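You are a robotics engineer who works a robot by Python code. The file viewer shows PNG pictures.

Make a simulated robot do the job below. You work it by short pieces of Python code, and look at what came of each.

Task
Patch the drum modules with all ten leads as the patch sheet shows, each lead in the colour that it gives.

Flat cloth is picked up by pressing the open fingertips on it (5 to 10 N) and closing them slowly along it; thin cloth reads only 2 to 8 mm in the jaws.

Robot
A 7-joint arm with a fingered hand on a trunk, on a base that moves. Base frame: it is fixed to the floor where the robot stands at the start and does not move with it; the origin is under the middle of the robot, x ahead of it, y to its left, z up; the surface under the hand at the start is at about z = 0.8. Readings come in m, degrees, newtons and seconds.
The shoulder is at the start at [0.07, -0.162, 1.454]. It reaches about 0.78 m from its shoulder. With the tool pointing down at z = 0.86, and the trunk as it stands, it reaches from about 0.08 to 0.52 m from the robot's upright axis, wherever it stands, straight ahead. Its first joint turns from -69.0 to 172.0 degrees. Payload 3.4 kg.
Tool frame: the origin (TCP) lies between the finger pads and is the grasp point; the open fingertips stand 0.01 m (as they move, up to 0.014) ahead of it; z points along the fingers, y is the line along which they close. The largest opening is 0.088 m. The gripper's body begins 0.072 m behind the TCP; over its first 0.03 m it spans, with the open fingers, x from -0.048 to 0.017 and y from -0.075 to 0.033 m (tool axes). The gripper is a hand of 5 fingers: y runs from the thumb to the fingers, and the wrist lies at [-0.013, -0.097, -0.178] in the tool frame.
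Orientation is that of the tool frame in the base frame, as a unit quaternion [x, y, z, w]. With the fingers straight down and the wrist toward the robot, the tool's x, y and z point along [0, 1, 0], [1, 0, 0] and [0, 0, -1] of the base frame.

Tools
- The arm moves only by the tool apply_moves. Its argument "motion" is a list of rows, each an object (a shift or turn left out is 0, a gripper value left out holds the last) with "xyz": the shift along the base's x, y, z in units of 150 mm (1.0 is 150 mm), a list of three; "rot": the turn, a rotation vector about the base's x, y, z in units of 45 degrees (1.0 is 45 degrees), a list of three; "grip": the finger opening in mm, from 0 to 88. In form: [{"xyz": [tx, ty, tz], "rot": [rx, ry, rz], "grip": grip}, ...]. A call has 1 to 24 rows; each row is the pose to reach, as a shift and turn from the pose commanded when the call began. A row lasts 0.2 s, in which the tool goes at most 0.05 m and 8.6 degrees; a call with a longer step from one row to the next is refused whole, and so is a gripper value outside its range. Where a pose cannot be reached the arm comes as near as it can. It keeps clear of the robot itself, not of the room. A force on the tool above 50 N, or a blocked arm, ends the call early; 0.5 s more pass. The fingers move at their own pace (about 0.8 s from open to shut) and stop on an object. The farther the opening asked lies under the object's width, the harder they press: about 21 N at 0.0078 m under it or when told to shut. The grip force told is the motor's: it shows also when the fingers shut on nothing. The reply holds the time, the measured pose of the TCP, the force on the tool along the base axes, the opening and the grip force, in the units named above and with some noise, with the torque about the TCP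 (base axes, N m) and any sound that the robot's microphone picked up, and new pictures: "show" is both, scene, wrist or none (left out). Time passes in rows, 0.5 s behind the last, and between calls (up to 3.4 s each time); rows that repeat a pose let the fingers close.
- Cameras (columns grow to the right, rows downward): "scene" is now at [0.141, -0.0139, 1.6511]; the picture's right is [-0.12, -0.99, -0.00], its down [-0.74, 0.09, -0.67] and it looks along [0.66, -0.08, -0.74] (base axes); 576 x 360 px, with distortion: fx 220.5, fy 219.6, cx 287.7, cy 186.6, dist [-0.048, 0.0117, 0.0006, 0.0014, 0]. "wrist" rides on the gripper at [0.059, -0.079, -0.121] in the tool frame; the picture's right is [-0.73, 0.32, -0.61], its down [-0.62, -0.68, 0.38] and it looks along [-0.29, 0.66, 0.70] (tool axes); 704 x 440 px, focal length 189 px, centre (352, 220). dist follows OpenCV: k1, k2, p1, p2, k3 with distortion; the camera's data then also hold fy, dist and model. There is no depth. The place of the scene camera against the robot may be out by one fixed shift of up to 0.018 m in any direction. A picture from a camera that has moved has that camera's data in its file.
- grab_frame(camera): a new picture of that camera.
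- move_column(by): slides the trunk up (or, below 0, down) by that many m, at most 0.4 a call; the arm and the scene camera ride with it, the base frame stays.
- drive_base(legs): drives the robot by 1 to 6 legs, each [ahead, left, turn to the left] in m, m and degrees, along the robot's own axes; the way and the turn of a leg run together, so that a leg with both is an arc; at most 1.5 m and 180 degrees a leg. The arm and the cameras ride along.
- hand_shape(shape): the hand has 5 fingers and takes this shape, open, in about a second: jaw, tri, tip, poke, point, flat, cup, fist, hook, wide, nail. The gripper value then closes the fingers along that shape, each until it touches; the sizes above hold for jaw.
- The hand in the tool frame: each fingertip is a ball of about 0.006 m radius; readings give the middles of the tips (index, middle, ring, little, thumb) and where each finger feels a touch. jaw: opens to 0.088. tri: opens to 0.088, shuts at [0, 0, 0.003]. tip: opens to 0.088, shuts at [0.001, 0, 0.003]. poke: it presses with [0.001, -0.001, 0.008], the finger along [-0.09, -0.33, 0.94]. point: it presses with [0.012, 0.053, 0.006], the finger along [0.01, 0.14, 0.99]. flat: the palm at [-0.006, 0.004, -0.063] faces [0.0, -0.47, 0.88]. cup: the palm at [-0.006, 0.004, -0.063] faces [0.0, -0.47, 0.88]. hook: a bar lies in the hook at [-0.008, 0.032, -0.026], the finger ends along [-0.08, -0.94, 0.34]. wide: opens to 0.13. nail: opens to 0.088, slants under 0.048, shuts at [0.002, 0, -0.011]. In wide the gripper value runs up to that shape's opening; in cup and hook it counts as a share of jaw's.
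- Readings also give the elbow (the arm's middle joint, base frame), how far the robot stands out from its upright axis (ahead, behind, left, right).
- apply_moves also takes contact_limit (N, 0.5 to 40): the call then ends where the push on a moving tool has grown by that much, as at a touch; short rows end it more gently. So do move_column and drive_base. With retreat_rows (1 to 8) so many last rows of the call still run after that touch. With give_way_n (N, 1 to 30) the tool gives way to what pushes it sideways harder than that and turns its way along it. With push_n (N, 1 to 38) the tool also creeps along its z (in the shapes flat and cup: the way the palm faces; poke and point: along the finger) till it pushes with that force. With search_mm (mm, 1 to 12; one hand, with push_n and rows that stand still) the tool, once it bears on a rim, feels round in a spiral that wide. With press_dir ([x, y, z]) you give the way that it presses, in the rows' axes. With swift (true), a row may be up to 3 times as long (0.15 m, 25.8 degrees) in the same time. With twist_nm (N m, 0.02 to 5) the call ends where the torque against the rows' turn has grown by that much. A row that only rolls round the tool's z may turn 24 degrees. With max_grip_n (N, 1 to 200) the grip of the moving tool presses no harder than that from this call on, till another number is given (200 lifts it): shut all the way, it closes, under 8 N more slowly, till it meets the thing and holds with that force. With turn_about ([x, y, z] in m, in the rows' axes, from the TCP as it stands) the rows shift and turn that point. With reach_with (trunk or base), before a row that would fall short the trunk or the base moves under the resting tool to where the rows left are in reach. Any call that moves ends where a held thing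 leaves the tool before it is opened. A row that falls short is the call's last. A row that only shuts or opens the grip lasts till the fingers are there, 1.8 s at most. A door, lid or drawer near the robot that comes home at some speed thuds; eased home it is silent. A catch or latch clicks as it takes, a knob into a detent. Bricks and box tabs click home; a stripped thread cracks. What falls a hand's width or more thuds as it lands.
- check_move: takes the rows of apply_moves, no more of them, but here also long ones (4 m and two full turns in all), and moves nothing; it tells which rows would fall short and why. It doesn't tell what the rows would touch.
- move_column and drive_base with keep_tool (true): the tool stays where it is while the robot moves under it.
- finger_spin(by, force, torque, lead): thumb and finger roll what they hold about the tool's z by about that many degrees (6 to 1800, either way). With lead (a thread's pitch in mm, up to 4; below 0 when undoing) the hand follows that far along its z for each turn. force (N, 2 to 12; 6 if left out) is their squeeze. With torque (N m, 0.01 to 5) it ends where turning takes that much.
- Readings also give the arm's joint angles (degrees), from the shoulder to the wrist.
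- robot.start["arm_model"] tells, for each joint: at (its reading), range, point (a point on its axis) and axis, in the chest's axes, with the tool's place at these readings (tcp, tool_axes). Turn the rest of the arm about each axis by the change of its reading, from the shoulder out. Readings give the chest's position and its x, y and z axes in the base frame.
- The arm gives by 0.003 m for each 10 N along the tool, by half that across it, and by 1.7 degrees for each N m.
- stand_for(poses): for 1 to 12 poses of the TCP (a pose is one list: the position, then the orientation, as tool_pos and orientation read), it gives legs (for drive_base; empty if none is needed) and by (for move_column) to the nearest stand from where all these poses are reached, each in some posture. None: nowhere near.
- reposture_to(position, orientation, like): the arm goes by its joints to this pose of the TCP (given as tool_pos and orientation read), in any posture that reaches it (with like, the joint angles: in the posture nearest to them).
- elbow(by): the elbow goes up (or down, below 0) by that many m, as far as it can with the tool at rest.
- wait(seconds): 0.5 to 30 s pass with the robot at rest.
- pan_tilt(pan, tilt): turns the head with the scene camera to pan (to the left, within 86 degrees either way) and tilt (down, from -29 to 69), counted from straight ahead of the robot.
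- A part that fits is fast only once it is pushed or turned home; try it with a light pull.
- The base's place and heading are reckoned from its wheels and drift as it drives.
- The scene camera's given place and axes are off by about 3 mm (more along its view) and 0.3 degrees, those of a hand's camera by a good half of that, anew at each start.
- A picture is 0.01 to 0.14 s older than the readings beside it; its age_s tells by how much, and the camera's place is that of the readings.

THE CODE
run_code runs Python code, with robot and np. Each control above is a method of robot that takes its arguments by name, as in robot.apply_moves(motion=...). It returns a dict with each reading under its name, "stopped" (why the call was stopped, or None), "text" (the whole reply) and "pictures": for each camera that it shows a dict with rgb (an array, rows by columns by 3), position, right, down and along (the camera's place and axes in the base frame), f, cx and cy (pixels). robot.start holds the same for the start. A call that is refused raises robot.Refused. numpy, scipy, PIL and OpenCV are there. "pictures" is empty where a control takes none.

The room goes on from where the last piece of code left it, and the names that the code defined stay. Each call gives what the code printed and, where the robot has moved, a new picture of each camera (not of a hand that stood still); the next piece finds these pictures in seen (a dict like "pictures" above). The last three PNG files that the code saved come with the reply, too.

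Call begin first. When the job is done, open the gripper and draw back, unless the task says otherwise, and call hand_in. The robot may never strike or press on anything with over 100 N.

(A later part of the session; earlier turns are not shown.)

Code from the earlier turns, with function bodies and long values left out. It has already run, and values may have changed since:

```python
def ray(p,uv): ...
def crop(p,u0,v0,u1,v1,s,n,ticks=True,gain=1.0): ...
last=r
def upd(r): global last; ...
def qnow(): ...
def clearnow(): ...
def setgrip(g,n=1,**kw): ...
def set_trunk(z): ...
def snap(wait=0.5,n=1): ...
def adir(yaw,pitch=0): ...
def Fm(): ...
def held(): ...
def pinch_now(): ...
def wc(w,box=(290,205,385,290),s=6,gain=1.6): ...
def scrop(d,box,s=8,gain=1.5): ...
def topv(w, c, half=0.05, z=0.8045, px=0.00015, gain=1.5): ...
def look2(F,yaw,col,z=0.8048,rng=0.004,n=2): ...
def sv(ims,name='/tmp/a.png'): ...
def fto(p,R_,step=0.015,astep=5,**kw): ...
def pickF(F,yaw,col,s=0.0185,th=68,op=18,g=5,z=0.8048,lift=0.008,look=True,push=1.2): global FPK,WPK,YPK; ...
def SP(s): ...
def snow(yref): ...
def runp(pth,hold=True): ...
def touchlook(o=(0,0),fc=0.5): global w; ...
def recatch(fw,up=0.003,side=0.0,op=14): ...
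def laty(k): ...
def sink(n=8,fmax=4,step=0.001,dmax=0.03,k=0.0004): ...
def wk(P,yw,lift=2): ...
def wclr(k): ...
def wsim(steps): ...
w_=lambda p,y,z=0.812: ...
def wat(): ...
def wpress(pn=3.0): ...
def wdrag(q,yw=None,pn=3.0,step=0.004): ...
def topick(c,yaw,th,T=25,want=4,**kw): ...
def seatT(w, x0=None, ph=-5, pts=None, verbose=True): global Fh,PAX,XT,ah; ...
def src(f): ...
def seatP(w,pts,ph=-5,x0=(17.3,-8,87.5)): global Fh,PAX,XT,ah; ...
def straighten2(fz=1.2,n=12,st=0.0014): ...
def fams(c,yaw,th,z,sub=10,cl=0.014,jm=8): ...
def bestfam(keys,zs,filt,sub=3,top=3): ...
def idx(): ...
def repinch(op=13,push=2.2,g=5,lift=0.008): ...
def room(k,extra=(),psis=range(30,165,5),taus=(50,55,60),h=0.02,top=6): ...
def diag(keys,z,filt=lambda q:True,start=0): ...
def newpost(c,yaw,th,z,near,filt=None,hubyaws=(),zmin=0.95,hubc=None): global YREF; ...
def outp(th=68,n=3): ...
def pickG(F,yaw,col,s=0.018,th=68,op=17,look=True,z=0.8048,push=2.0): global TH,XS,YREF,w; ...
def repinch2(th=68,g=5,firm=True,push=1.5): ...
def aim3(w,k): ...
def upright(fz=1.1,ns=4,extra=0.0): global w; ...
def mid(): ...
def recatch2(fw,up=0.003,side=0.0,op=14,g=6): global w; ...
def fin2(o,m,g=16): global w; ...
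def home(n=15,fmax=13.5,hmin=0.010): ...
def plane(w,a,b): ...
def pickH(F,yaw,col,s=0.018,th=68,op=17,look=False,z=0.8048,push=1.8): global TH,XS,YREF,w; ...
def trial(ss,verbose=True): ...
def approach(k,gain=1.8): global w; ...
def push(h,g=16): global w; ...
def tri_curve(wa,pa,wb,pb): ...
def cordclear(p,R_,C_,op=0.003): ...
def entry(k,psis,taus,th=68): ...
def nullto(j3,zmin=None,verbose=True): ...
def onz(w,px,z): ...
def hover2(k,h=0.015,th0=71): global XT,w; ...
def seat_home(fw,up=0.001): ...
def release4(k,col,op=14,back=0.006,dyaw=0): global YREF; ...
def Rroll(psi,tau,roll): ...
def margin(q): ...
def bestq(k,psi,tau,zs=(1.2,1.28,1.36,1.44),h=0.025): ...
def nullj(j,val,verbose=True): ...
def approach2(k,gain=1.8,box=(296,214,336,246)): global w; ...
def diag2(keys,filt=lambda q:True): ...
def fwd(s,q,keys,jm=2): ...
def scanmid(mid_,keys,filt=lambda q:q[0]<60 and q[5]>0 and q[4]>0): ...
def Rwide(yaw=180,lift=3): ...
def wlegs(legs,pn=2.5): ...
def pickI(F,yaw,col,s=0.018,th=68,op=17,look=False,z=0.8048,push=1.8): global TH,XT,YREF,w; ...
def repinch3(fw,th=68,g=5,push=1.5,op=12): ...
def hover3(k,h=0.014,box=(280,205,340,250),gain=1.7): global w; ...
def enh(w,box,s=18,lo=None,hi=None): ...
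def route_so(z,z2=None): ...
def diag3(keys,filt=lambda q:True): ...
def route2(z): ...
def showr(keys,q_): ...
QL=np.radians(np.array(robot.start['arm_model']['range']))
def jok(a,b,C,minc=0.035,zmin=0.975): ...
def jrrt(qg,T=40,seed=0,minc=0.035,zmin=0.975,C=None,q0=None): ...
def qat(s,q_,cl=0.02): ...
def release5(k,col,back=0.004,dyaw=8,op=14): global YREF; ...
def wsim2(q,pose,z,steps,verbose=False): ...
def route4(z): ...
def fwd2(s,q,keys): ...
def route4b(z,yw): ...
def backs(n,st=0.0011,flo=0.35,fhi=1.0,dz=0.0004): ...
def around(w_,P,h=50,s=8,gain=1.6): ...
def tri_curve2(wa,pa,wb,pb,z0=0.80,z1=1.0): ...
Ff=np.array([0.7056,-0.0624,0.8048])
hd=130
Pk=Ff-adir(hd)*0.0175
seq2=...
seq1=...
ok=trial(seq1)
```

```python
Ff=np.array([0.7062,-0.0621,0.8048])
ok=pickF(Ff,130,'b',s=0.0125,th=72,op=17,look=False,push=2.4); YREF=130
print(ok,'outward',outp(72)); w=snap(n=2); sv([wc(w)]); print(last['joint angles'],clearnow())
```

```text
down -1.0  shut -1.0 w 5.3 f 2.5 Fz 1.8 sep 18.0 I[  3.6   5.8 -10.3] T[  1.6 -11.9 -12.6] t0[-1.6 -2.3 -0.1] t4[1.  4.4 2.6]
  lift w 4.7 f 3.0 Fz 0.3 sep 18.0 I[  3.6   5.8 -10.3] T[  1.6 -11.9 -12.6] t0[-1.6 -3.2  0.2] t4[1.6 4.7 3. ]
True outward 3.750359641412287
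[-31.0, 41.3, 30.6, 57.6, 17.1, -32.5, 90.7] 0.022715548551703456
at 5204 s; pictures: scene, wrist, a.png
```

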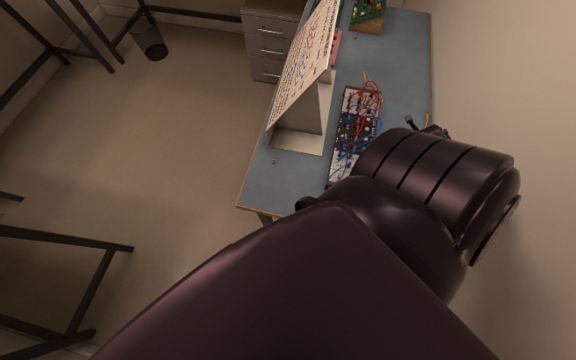

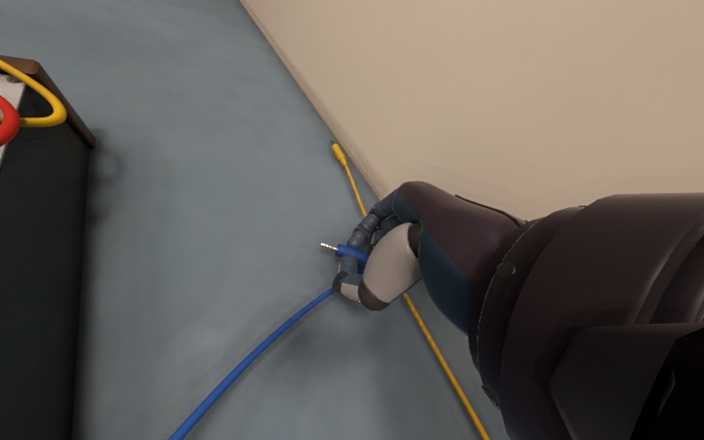

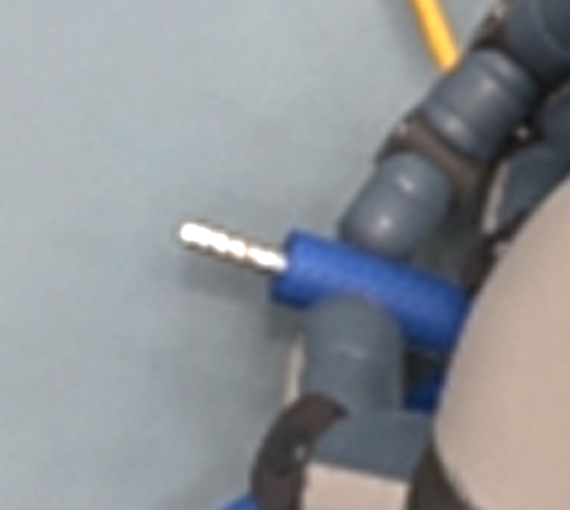

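```python
repinch3(-0.002,72,push=2.6,op=13)
print(np.degrees(QL).round().tolist())
s=snow(YREF); print(s)
for yw in (95,80,65):
    print(yw); pl=[[0.712,-0.07,0.835,115,72,1.31],[0.71,-0.05,0.86,yw,72,1.31],[0.705,0.0,0.90,yw,72,1.31],[0.70,0.04,0.95,yw,72,1.31],[0.695,0.08,0.98,yw,72,1.31]]
    print(trial(pl))
```

```text
z 0.8060
  shut w 6.8 f 3.3 Fz 2.3 sep 20.1 I[  3.5   9.1 -10.7] T[  2.3 -10.9 -12. ] t0[-2.4 -3.   1.2] t4[-0.1  3.6  2.8]
  lift w 5.6 f 2.9 Fz 0.3 sep 20.1 I[  3.5   9.1 -10.7] T[  2.3 -10.9 -12. ] t0[-1.5 -4.4  1. ] t4[-0.5  5.1  1.7]
  outward 2.8
[[-66.0, 170.0], [-23.0, 147.0], [-147.0, 147.0], [2.0, 144.0], [-164.0, 164.0], [-81.0, 81.0], [-172.0, 172.0]]
[  0.7134  -0.0736   0.8121 129.7696  71.9279   1.3129]
95
    [0.712, -0.07, 0.835, 115.0, 72.0, 1.31] m 32 arm 23 hand 25 table [-27, 39, 36, 63, 9, -49, 101]
    [0.71, -0.05, 0.86, 95.0, 72.0, 1.31] m 14 arm 28 hand 38 wall [-16, 42, 36, 59, 3, -67, 112]
    [0.705, 0.0, 0.9, 95.0, 72.0, 1.31] m 14 arm 36 hand 46 wall [-6, 50, 32, 48, 5, -67, 107]
    [0.7, 0.04, 0.95, 95.0, 72.0, 1.31] m 13 arm 41 hand 51 wall [6, 57, 27, 39, 6, -68, 102]
    [0.695, 0.08, 0.98, 95.0, 72.0, 1.31] m -50 arm -1000 hand 56 wall [32, 61, 14, 15, 0, -58, 97]
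False
80
    [0.712, -0.07, 0.835, 115.0, 72.0, 1.31] m 32 arm 23 hand 25 table [-27, 39, 36, 63, 9, -49, 101]
    [0.71, -0.05, 0.86, 80.0, 72.0, 1.31] m 6 arm 28 hand 38 wall [-6, 43, 35, 50, -2, -75, 121]
    [0.705, 0.0, 0.9, 80.0, 72.0, 1.31] m 7 arm 43 hand 46 wall [9, 51, 29, 35, -4, -72, 116]
    [0.7, 0.04, 0.95, 80.0, 72.0, 1.31] m -7 arm 48 hand 51 wall [31, 58, 19, 15, -9, -66, 112]
    [0.695, 0.08, 0.98, 80.0, 72.0, 1.31] m -50 arm -1000 hand 57 wall [31, 58, 19, 15, -9, -66, 112]
False
65
    [0.712, -0.07, 0.835, 115.0, 72.0, 1.31] m 32 arm 23 hand 25 table [-27, 39, 36, 63, 9, -49, 101]
    [0.71, -0.05, 0.86, 65.0, 72.0, 1.31] m 4 arm 28 hand 38 wall [7, 46, 33, 34, -8, -77, 130]
    [0.705, 0.0, 0.9, 65.0, 72.0, 1.31] m -50 arm -1000 hand 49 wall [28, 54, 24, 9, -14, -67, 129]
    [0.7, 0.04, 0.95, 65.0, 72.0, 1.31] m -50 arm -1000 hand 54 wall [28, 54, 24, 9, -14, -67, 129]
    [0.695, 0.08, 0.98, 65.0, 72.0, 1.31] m -50 arm -1000 hand 60 wall [28, 54, 24, 9, -14, -67, 129]
False
at 5213 s; pictures: scene, wrist
```

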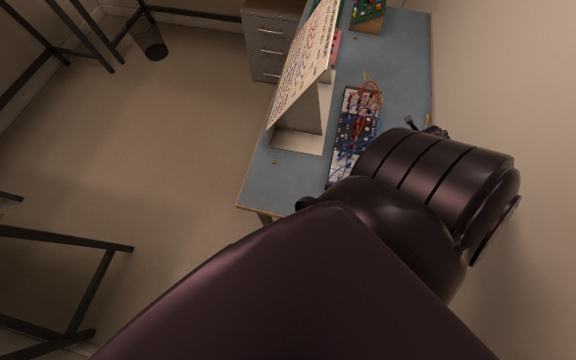

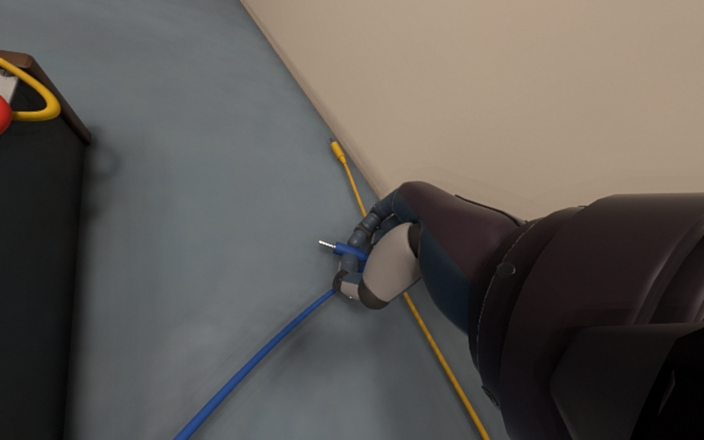

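```python
pl=[[0.712,-0.07,0.835,115,72,1.31],[0.71,-0.05,0.86,100,72,1.31],[0.71,-0.02,0.89,100,72,1.31],[0.71,0.01,0.92,100,72,1.31]]
ims=[]
def slow(pl,step=0.012,hold=True):
    global YREF
    for t in pl:
        t=np.array(t,float); r=fto(*SP(t),step=step,contact_limit=3.0); YREF=t[3]
        print('  ',np.round(t,3).tolist(),'w %.1f f %.1f'%(last['grip_width']*1000,last['grasp_force']),'F',np.round(Fm(),1),np.round(last['joint angles']).astype(int).tolist(),'%.3f'%clearnow(),r['stopped'] or '')
        if r['stopped'] or (hold and not held()): return False
    return True
if trial(pl,verbose=False): ok=slow(pl); print(ok)
w=snap(n=2); print(outp(72)); sv([wc(w),crop(w,0,200,400,440,3,None,gain=1.6,ticks=True)])
```

```text
[0.712, -0.07, 0.835, 115.0, 72.0, 1.31] w 5.6 f 3.1 F [ 1.  -0.7 -0.6] [-28, 39, 37, 65, 9, -50, 101] 0.027 
   [0.71, -0.05, 0.86, 100.0, 72.0, 1.31] w 5.6 f 3.4 F [-0.7  0.2  0.1] [-19, 41, 38, 62, 4, -64, 108] 0.032 
   [0.71, -0.02, 0.89, 100.0, 72.0, 1.31] w 5.6 f 2.8 F [0.1 0.2 0.1] [-15, 46, 38, 58, 6, -66, 105] 0.036 
   [0.71, 0.01, 0.92, 100.0, 72.0, 1.31] w 5.5 f 3.3 F [ 0.4  0.3 -0.8] [-11, 52, 35, 53, 9, -66, 102] 0.030 
True
2.6486010971813054
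at 5222 s; pictures: scene, wrist, a.png
```

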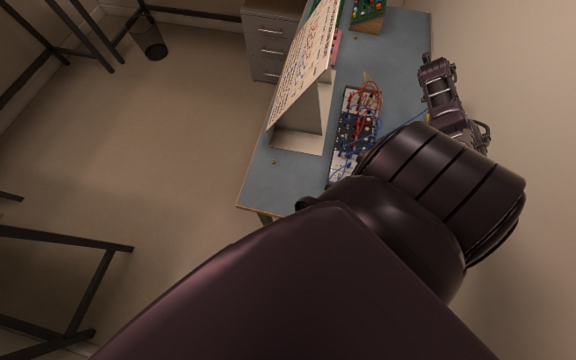

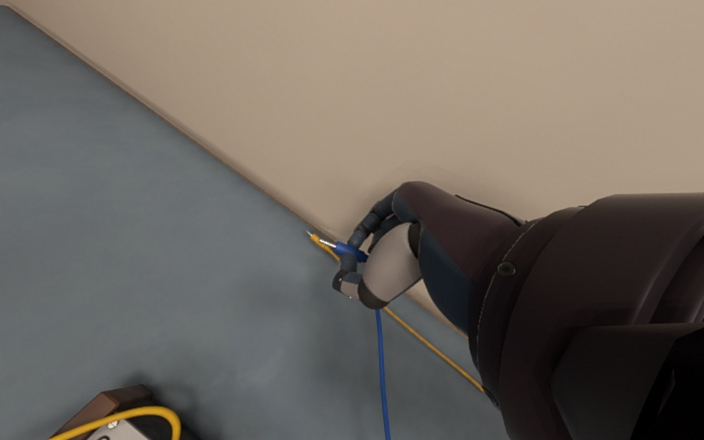

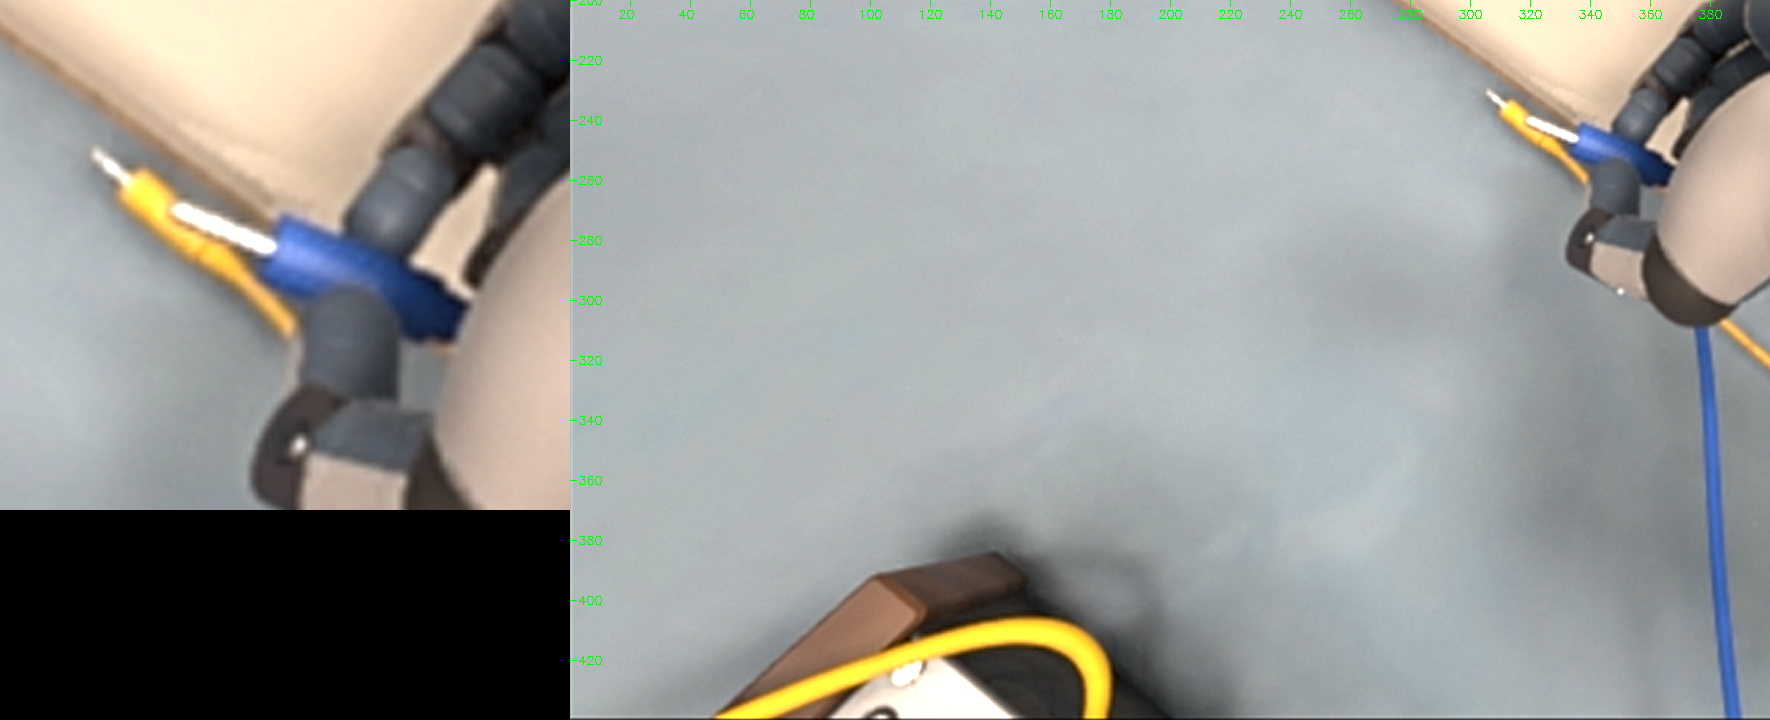

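```python
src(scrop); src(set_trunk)
pl=[[0.705,0.03,0.96,103,72,1.31],[0.705,0.035,1.0,108,72,1.31]]
if trial(pl): ok=slow(pl); print(ok)
w=snap(n=2); print(outp(72))
sc_=robot.grab_frame(camera='scene'); sc_=sc_['pictures']['scene']
sv([wc(w),crop(sc_,320,90,420,190,8,None,gain=1.8,ticks=True)])
```

```text
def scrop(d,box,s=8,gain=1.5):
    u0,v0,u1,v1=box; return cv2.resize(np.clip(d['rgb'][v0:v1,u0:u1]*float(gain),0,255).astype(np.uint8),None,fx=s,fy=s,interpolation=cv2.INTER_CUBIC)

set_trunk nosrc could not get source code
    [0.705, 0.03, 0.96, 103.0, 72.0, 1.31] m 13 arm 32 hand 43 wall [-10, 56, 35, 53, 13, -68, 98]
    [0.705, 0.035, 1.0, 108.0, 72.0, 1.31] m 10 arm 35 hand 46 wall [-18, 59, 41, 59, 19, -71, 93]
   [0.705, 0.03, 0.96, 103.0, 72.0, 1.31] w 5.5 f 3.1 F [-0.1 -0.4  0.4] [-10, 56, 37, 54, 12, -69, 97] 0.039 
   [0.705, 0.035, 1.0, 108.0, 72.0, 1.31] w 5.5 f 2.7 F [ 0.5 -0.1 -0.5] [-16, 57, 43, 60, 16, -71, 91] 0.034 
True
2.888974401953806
at 5229 s; pictures: scene, wrist, a.png
```

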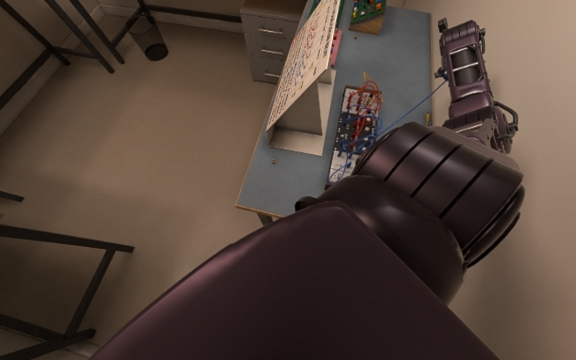

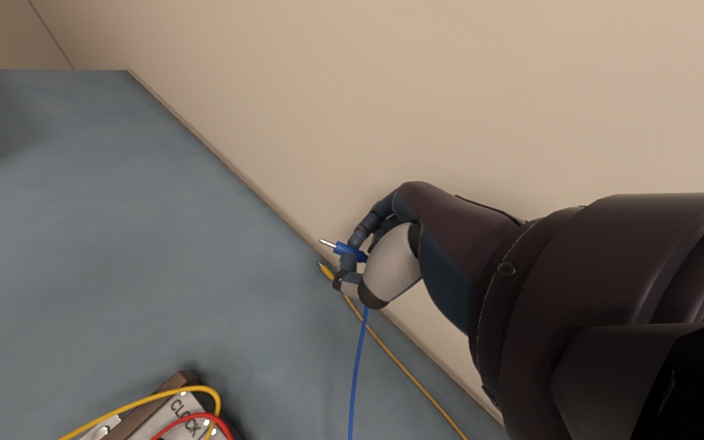

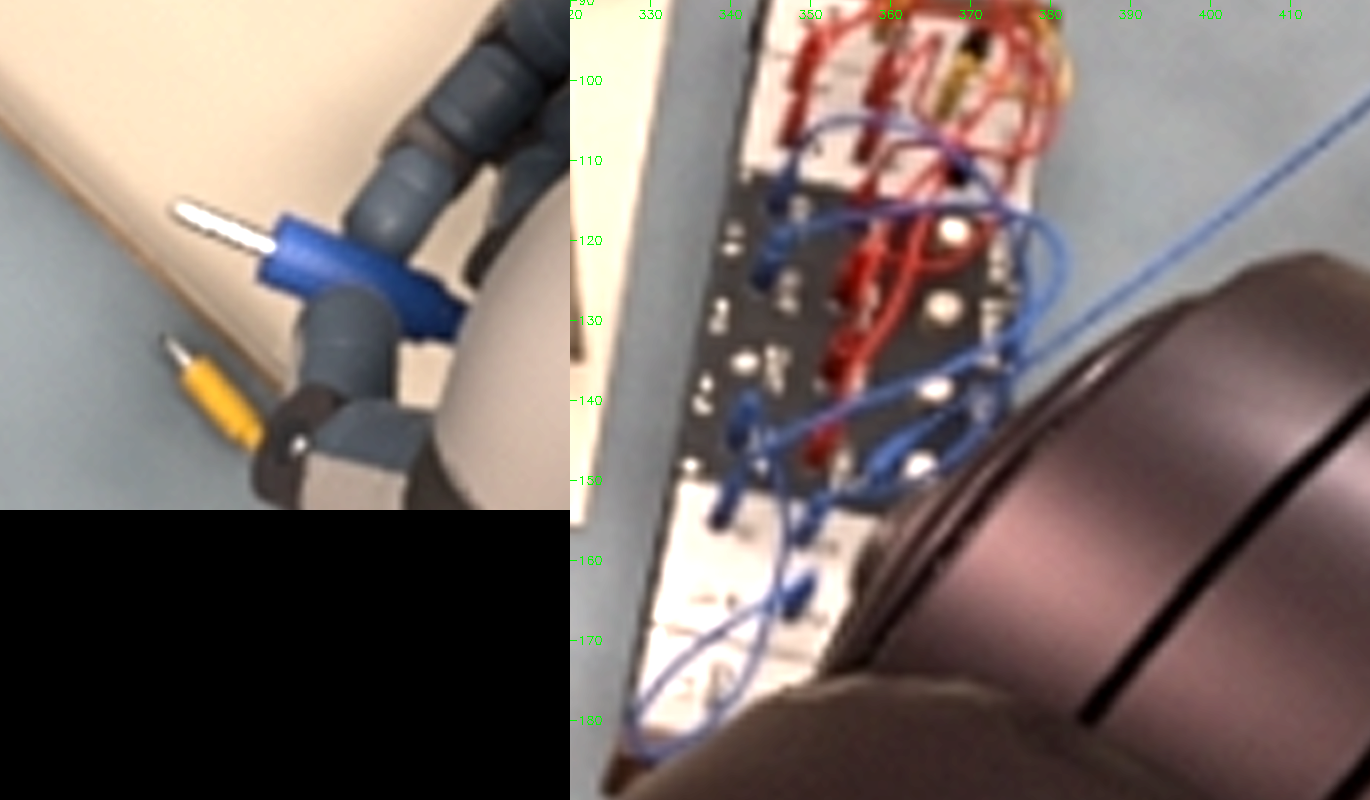

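```python
pl=[[0.705,0.035,1.0,108,72,1.39],[0.705,0.04,1.04,108,72,1.39],[0.705,0.045,1.07,110,72,1.39]]
if trial(pl):
    runp([np.array(pl[0],float)]); ok=slow(pl[1:]); print(ok)
w=snap(n=2); print(outp(72))
sc_=robot.grab_frame(camera='scene'); sc_=sc_['pictures']['scene']
sv([wc(w),crop(sc_,320,90,420,190,8,None,gain=1.8,ticks=True)])
```

```text
[0.705, 0.035, 1.0, 108.0, 72.0, 1.39] m 13 arm 34 hand 45 wall [-4, 55, 31, 42, 12, -56, 93]
    [0.705, 0.04, 1.04, 108.0, 72.0, 1.39] m 18 arm 35 hand 46 wall [-9, 57, 35, 50, 15, -63, 92]
    [0.705, 0.045, 1.07, 110.0, 72.0, 1.39] m 15 arm 35 hand 45 wall [-13, 59, 38, 54, 18, -66, 89]
   [0.7, 0.04, 1.0, 108.0, 72.0, 1.39] w 5.5 f 3.2 [-5, 55, 32, 43, 12, -57, 93] 0.033
   [0.705, 0.04, 1.04, 108.0, 72.0, 1.39] w 5.3 f 2.8 F [0.5 0.4 0. ] [-10, 56, 37, 52, 14, -65, 92] 0.035 
   [0.705, 0.045, 1.07, 110.0, 72.0, 1.39] w 5.2 f 3.3 F [-0.1  0.6 -0.1] [-14, 59, 39, 56, 18, -67, 90] 0.035 
True
3.6294489731307955
at 5237 s; pictures: scene, wrist, a.png
```

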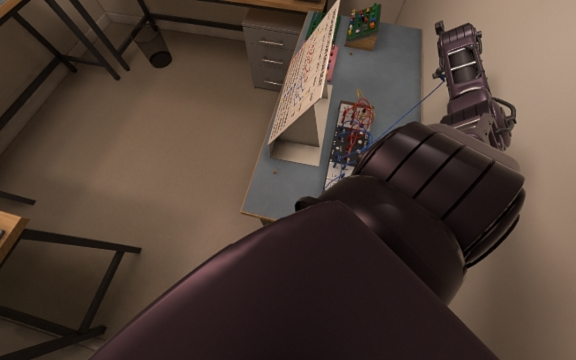

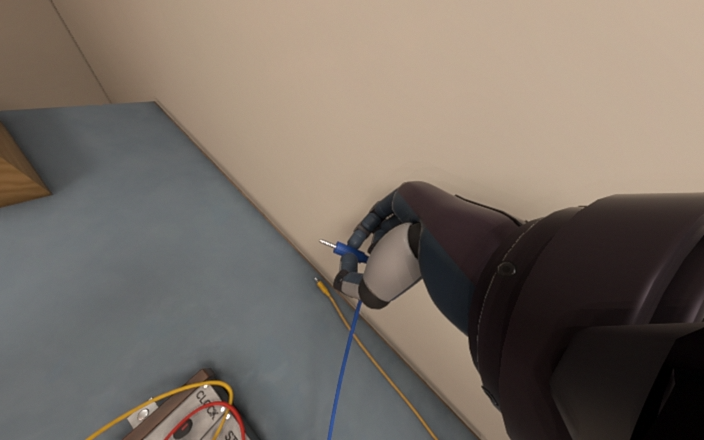

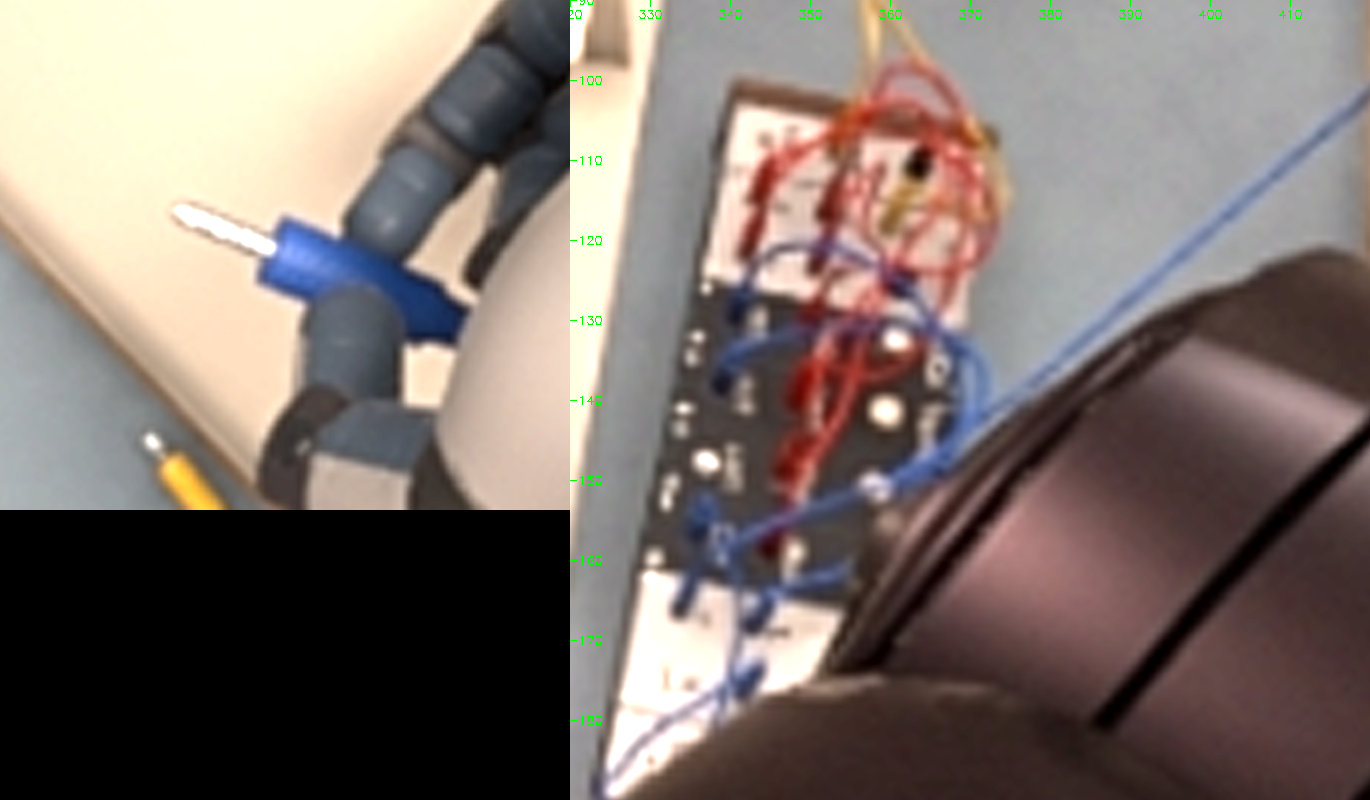

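```python
pl=[[0.705,0.05,1.095,110,72,1.39],[0.705,0.055,1.11,112,72,1.39]]
if trial(pl): ok=slow(pl,step=0.008); print(ok)
w=snap(n=2); print(outp(72))
sc_=robot.grab_frame(camera='scene'); sc_=sc_['pictures']['scene']
sv([wc(w),crop(sc_,320,70,440,190,7,None,gain=1.8,ticks=True)])
```

```text
[0.705, 0.05, 1.095, 110.0, 72.0, 1.39] m 12 arm 35 hand 45 wall [-14, 62, 40, 55, 20, -69, 88]
    [0.705, 0.055, 1.11, 112.0, 72.0, 1.39] m 12 arm 34 hand 44 wall [-15, 63, 41, 55, 22, -69, 86]
   [0.705, 0.05, 1.095, 110.0, 72.0, 1.39] w 5.1 f 2.7 F [-0.1  0.  -0.2] [-14, 61, 41, 57, 18, -70, 88] 0.035 
   [0.705, 0.055, 1.11, 112.0, 72.0, 1.39] w 5.1 f 3.0 F [-0.3 -0.1 -0.8] [-14, 62, 42, 56, 20, -70, 85] 0.034 
True
3.8153964157338933
at 5242 s; pictures: scene, wrist, a.png
```

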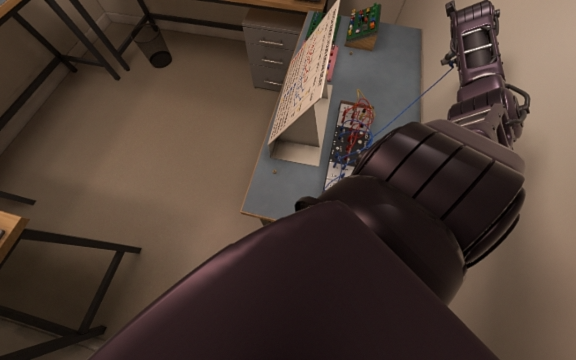

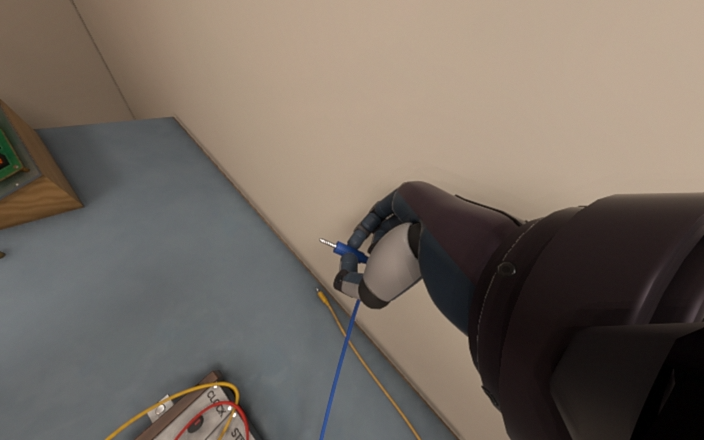

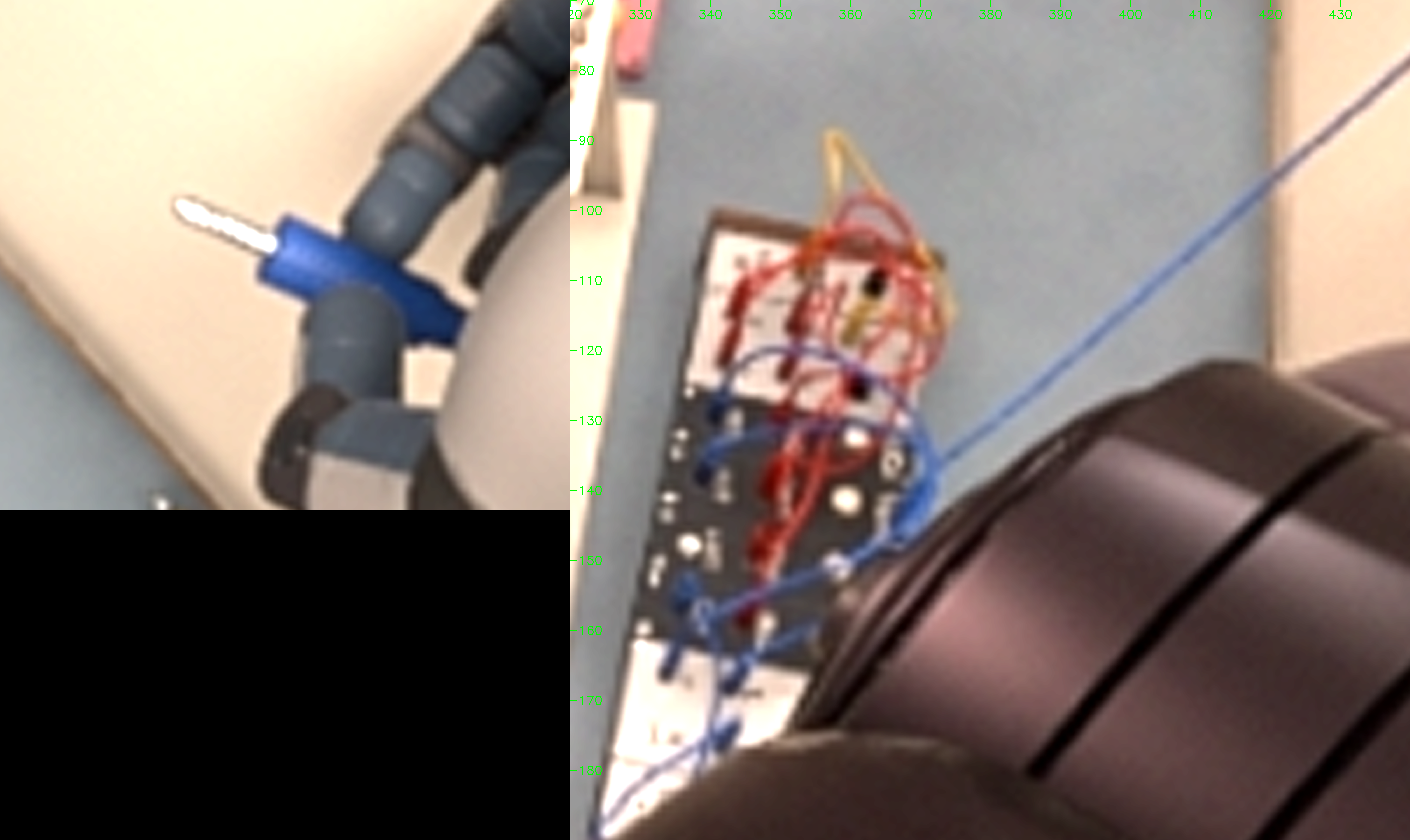

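```python
pl=[[0.705,0.055,1.11,112,72,1.44],[0.705,0.055,1.135,112,72,1.44],[0.705,0.055,1.15,112,72,1.44]]
if trial(pl):
    runp([np.array(pl[0],float)]); ok=slow(pl[1:],step=0.006); print(ok)
w=snap(n=2); print(outp(72))
sc_=robot.grab_frame(camera='scene'); sc_=sc_['pictures']['scene']
sv([wc(w),crop(sc_,320,70,440,190,7,None,gain=1.8,ticks=True)])
```

```text
[0.705, 0.055, 1.11, 112.0, 72.0, 1.44] m 16 arm 34 hand 44 wall [-8, 60, 34, 47, 19, -61, 86]
    [0.705, 0.055, 1.135, 112.0, 72.0, 1.44] m 16 arm 34 hand 44 wall [-12, 62, 38, 52, 20, -65, 86]
    [0.705, 0.055, 1.15, 112.0, 72.0, 1.44] m 13 arm 34 hand 44 wall [-14, 63, 40, 54, 22, -68, 86]
   [0.7, 0.06, 1.11, 112.0, 72.0, 1.44] w 5.1 f 3.4 [-8, 60, 35, 48, 19, -62, 86] 0.034
   [0.705, 0.055, 1.135, 112.0, 72.0, 1.44] w 5.1 f 3.1 F [-1.2 -0.3 -0.6] [-12, 61, 39, 53, 20, -66, 86] 0.034 
   [0.705, 0.055, 1.15, 112.0, 72.0, 1.44] w 5.1 f 3.2 F [-0.5  1.   0.1] [-14, 62, 41, 55, 20, -69, 85] 0.032 
True
3.830609500482462
at 5250 s; pictures: scene, wrist, a.png
```

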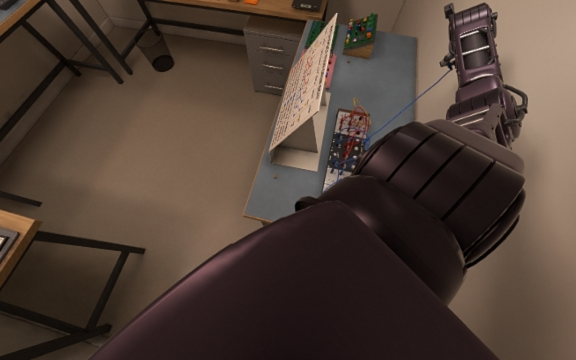

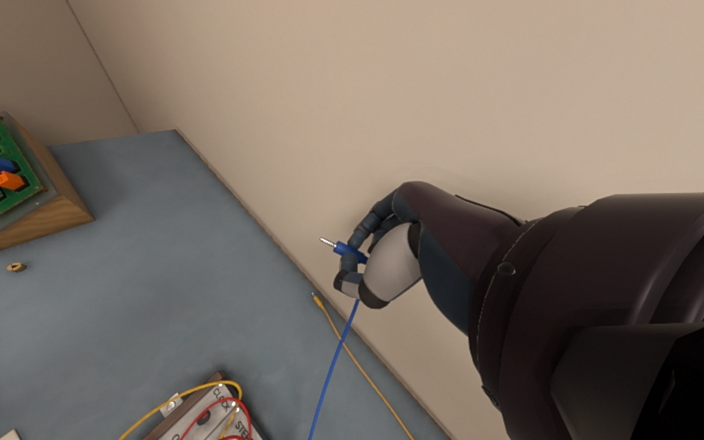

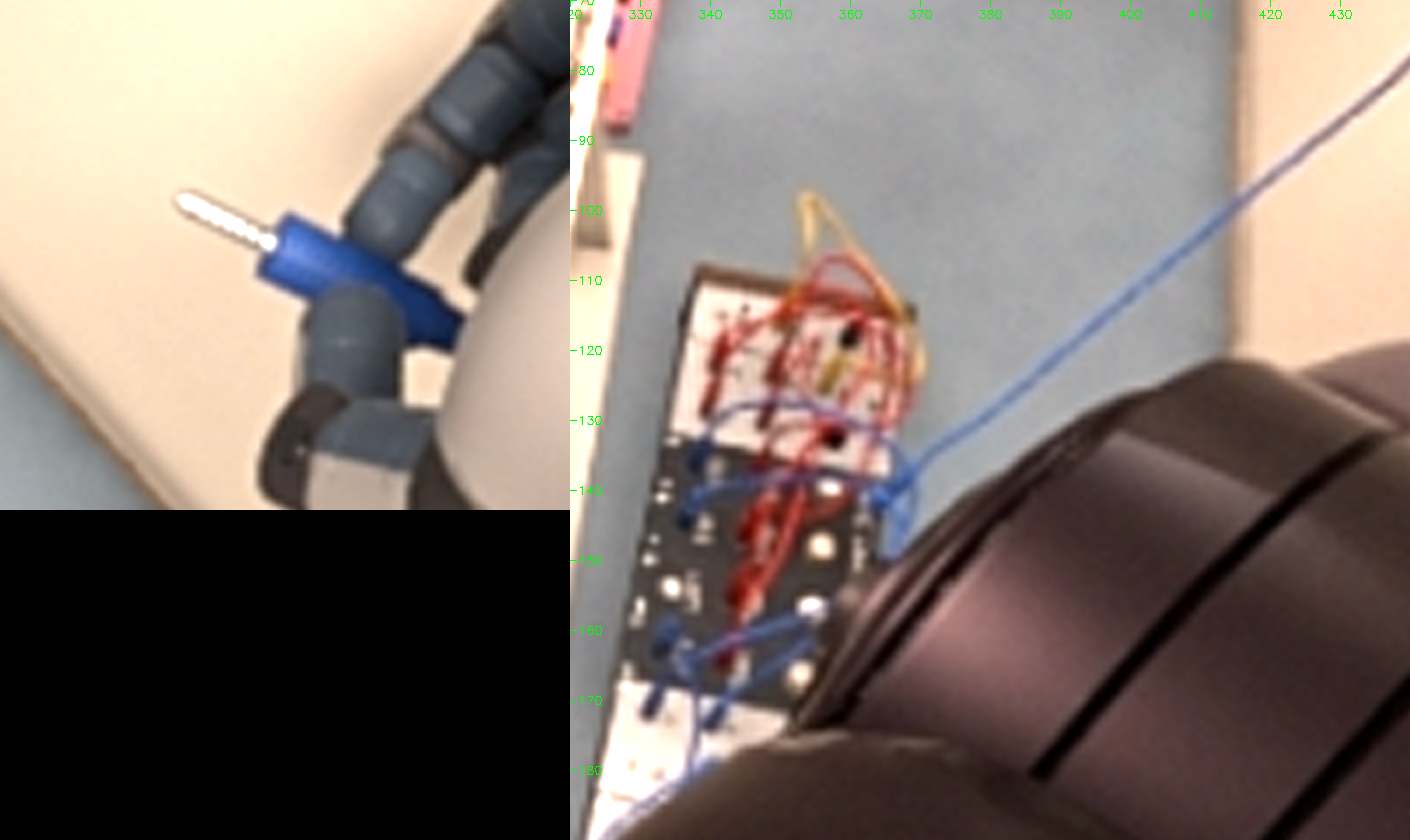

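```python
root=pinch_now()-adir(112)*0.023
d=np.ravel(ray(sc_,np.array([368.,138.]))); d/=np.linalg.norm(d); ts=np.linspace(0.6,1.3,700); P_=np.array(sc_['position'])+ts[:,None]*d; D=np.linalg.norm(P_-root,axis=1)
for i in np.where(np.diff(np.sign(D-0.297)))[0]: print(np.round(P_[i],3))
print(root,D.min())
for pl in ([[0.69,0.04,1.18,114,72,1.44],[0.67,0.02,1.21,116,72,1.44]],[[0.69,0.04,1.18,120,80,1.44],[0.67,0.02,1.21,125,88,1.44]]): print(trial(pl))
```

```text
[0.7158 0.0341 1.1494] 0.29785930859110954
    [0.69, 0.04, 1.18, 114.0, 72.0, 1.44] m 5 arm 36 hand 46 wall [-22, 61, 48, 67, 23, -76, 86]
    [0.67, 0.02, 1.21, 116.0, 72.0, 1.44] m 0 arm 48 hand 62 wall [-35, 62, 55, 79, 29, -81, 91]
False
    [0.69, 0.04, 1.18, 120.0, 80.0, 1.44] m 5 arm 36 hand 45 wall [-21, 65, 44, 62, 27, -76, 77]
    [0.67, 0.02, 1.21, 125.0, 88.0, 1.44] m -50 arm -1000 hand 60 wall [-26, 67, 45, 66, 30, -81, 76]
False
at 5250 s; pictures: none, as the robot has not moved
```

```python
print(np.round(P_[D.argmin()],3))
for pl in ([[0.70,0.05,1.18,120,66,1.44],[0.685,0.04,1.21,128,62,1.44]],[[0.70,0.05,1.18,125,72,1.44],[0.685,0.04,1.21,138,70,1.44]]): print(trial(pl))
```

```text
[ 0.544 -0.138  0.977]
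    [0.7, 0.05, 1.18, 120.0, 66.0, 1.44] m 13 arm 33 hand 42 wall [-24, 59, 54, 66, 25, -66, 79]
    [0.685, 0.04, 1.21, 128.0, 62.0, 1.44] m 15 arm 39 hand 44 wall [-30, 56, 62, 75, 31, -65, 73]
True
    [0.7, 0.05, 1.18, 125.0, 72.0, 1.44] m 13 arm 33 hand 41 wall [-24, 62, 52, 62, 29, -67, 72]
    [0.685, 0.04, 1.21, 138.0, 70.0, 1.44] m 15 arm 40 hand 42 wall [-32, 60, 62, 70, 38, -66, 58]
True
at 5250 s; pictures: none, as the robot has not moved
```

```python
def scn2(b=(320,90,440,190),s=6): 
    d=robot.grab_frame(camera='scene')['pictures']['scene']; globals()['sc_']=d; return crop(d,*b,s,None,gain=1.8,ticks=True)
o=[]
for t in ([0.70,0.05,1.175,120,66,1.44],[0.69,0.042,1.20,126,63,1.44]):
    ok=slow([t],step=0.006); robot.wait(seconds=1.0); o.append(scn2())
    if not ok: break
w=snap(n=2); print(outp(63)); sv(o)
```

```text
[0.7, 0.05, 1.175, 120.0, 66.0, 1.44] w 5.1 f 3.3 F [ 0.1 -0.7 -0.4] [-22, 57, 54, 66, 23, -66, 78] 0.036 
   [0.69, 0.042, 1.2, 126.0, 63.0, 1.44] w 5.0 f 3.0 F [-0.2  0.7  0.2] [-28, 55, 61, 74, 28, -66, 73] 0.045 
3.860693370306819
at 5262 s; pictures: scene, wrist, a.png
```

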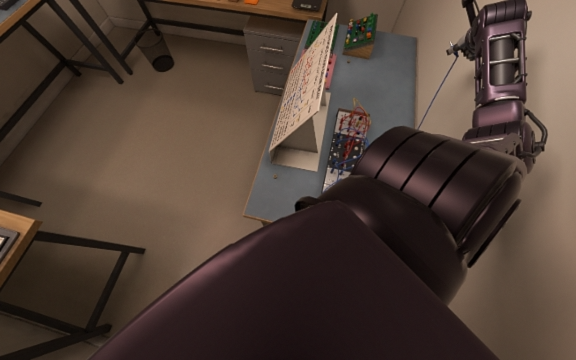

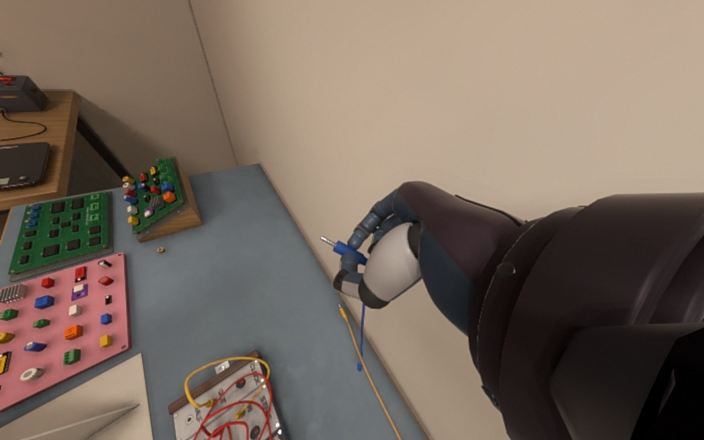

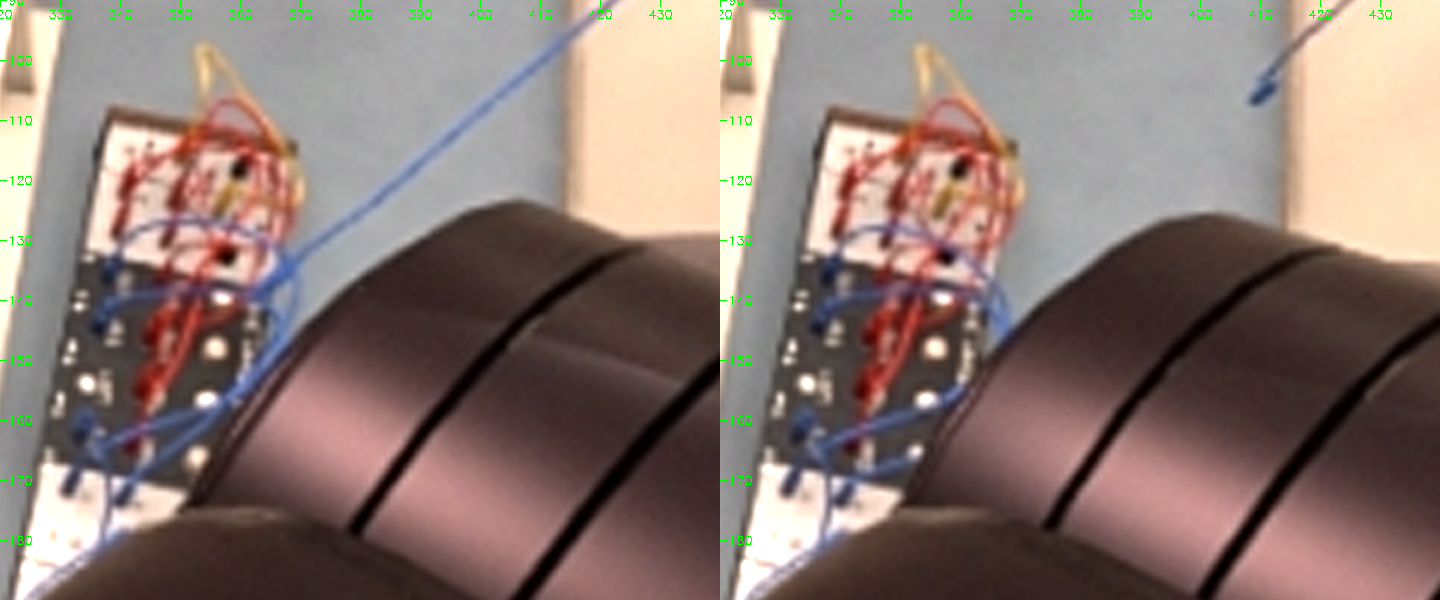

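```python
upd(robot.wait(seconds=12)); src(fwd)
s0=snow(YREF); q0=qnow(); res=[]
for ye in (-0.28,-0.24,-0.20,-0.15):
  for yw in (110,130,150,170,190,210):
    for th in (45,60,80,100,120,140):
        ss=[np.array([0.66,-0.04,1.19,(126+yw)/2,(63+th)/2,1.44]),np.array([0.63,ye,1.16,yw,th,1.44])]
        ok,M,q2,s2=fwd(s0,q0,ss)
        if ok: res.append((ye,yw,th,round(M),np.round(np.degrees(q2)).astype(int).tolist()))
for r in res: print(r)
```

```text
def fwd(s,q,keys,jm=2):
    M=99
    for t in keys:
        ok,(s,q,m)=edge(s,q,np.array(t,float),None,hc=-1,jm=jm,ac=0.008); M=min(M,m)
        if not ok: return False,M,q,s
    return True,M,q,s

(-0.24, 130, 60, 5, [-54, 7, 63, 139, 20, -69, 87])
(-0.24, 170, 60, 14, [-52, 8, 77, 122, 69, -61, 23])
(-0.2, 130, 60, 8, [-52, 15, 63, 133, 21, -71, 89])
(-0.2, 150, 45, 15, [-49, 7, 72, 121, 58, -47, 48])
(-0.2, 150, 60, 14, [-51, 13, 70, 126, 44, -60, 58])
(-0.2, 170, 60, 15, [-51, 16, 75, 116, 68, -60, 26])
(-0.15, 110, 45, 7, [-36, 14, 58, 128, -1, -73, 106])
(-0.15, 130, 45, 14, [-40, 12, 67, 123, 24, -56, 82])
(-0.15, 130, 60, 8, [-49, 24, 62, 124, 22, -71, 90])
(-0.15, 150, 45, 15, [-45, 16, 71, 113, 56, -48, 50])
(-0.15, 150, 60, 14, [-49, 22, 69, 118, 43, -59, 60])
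at 5278 s; pictures: scene, wrist
```

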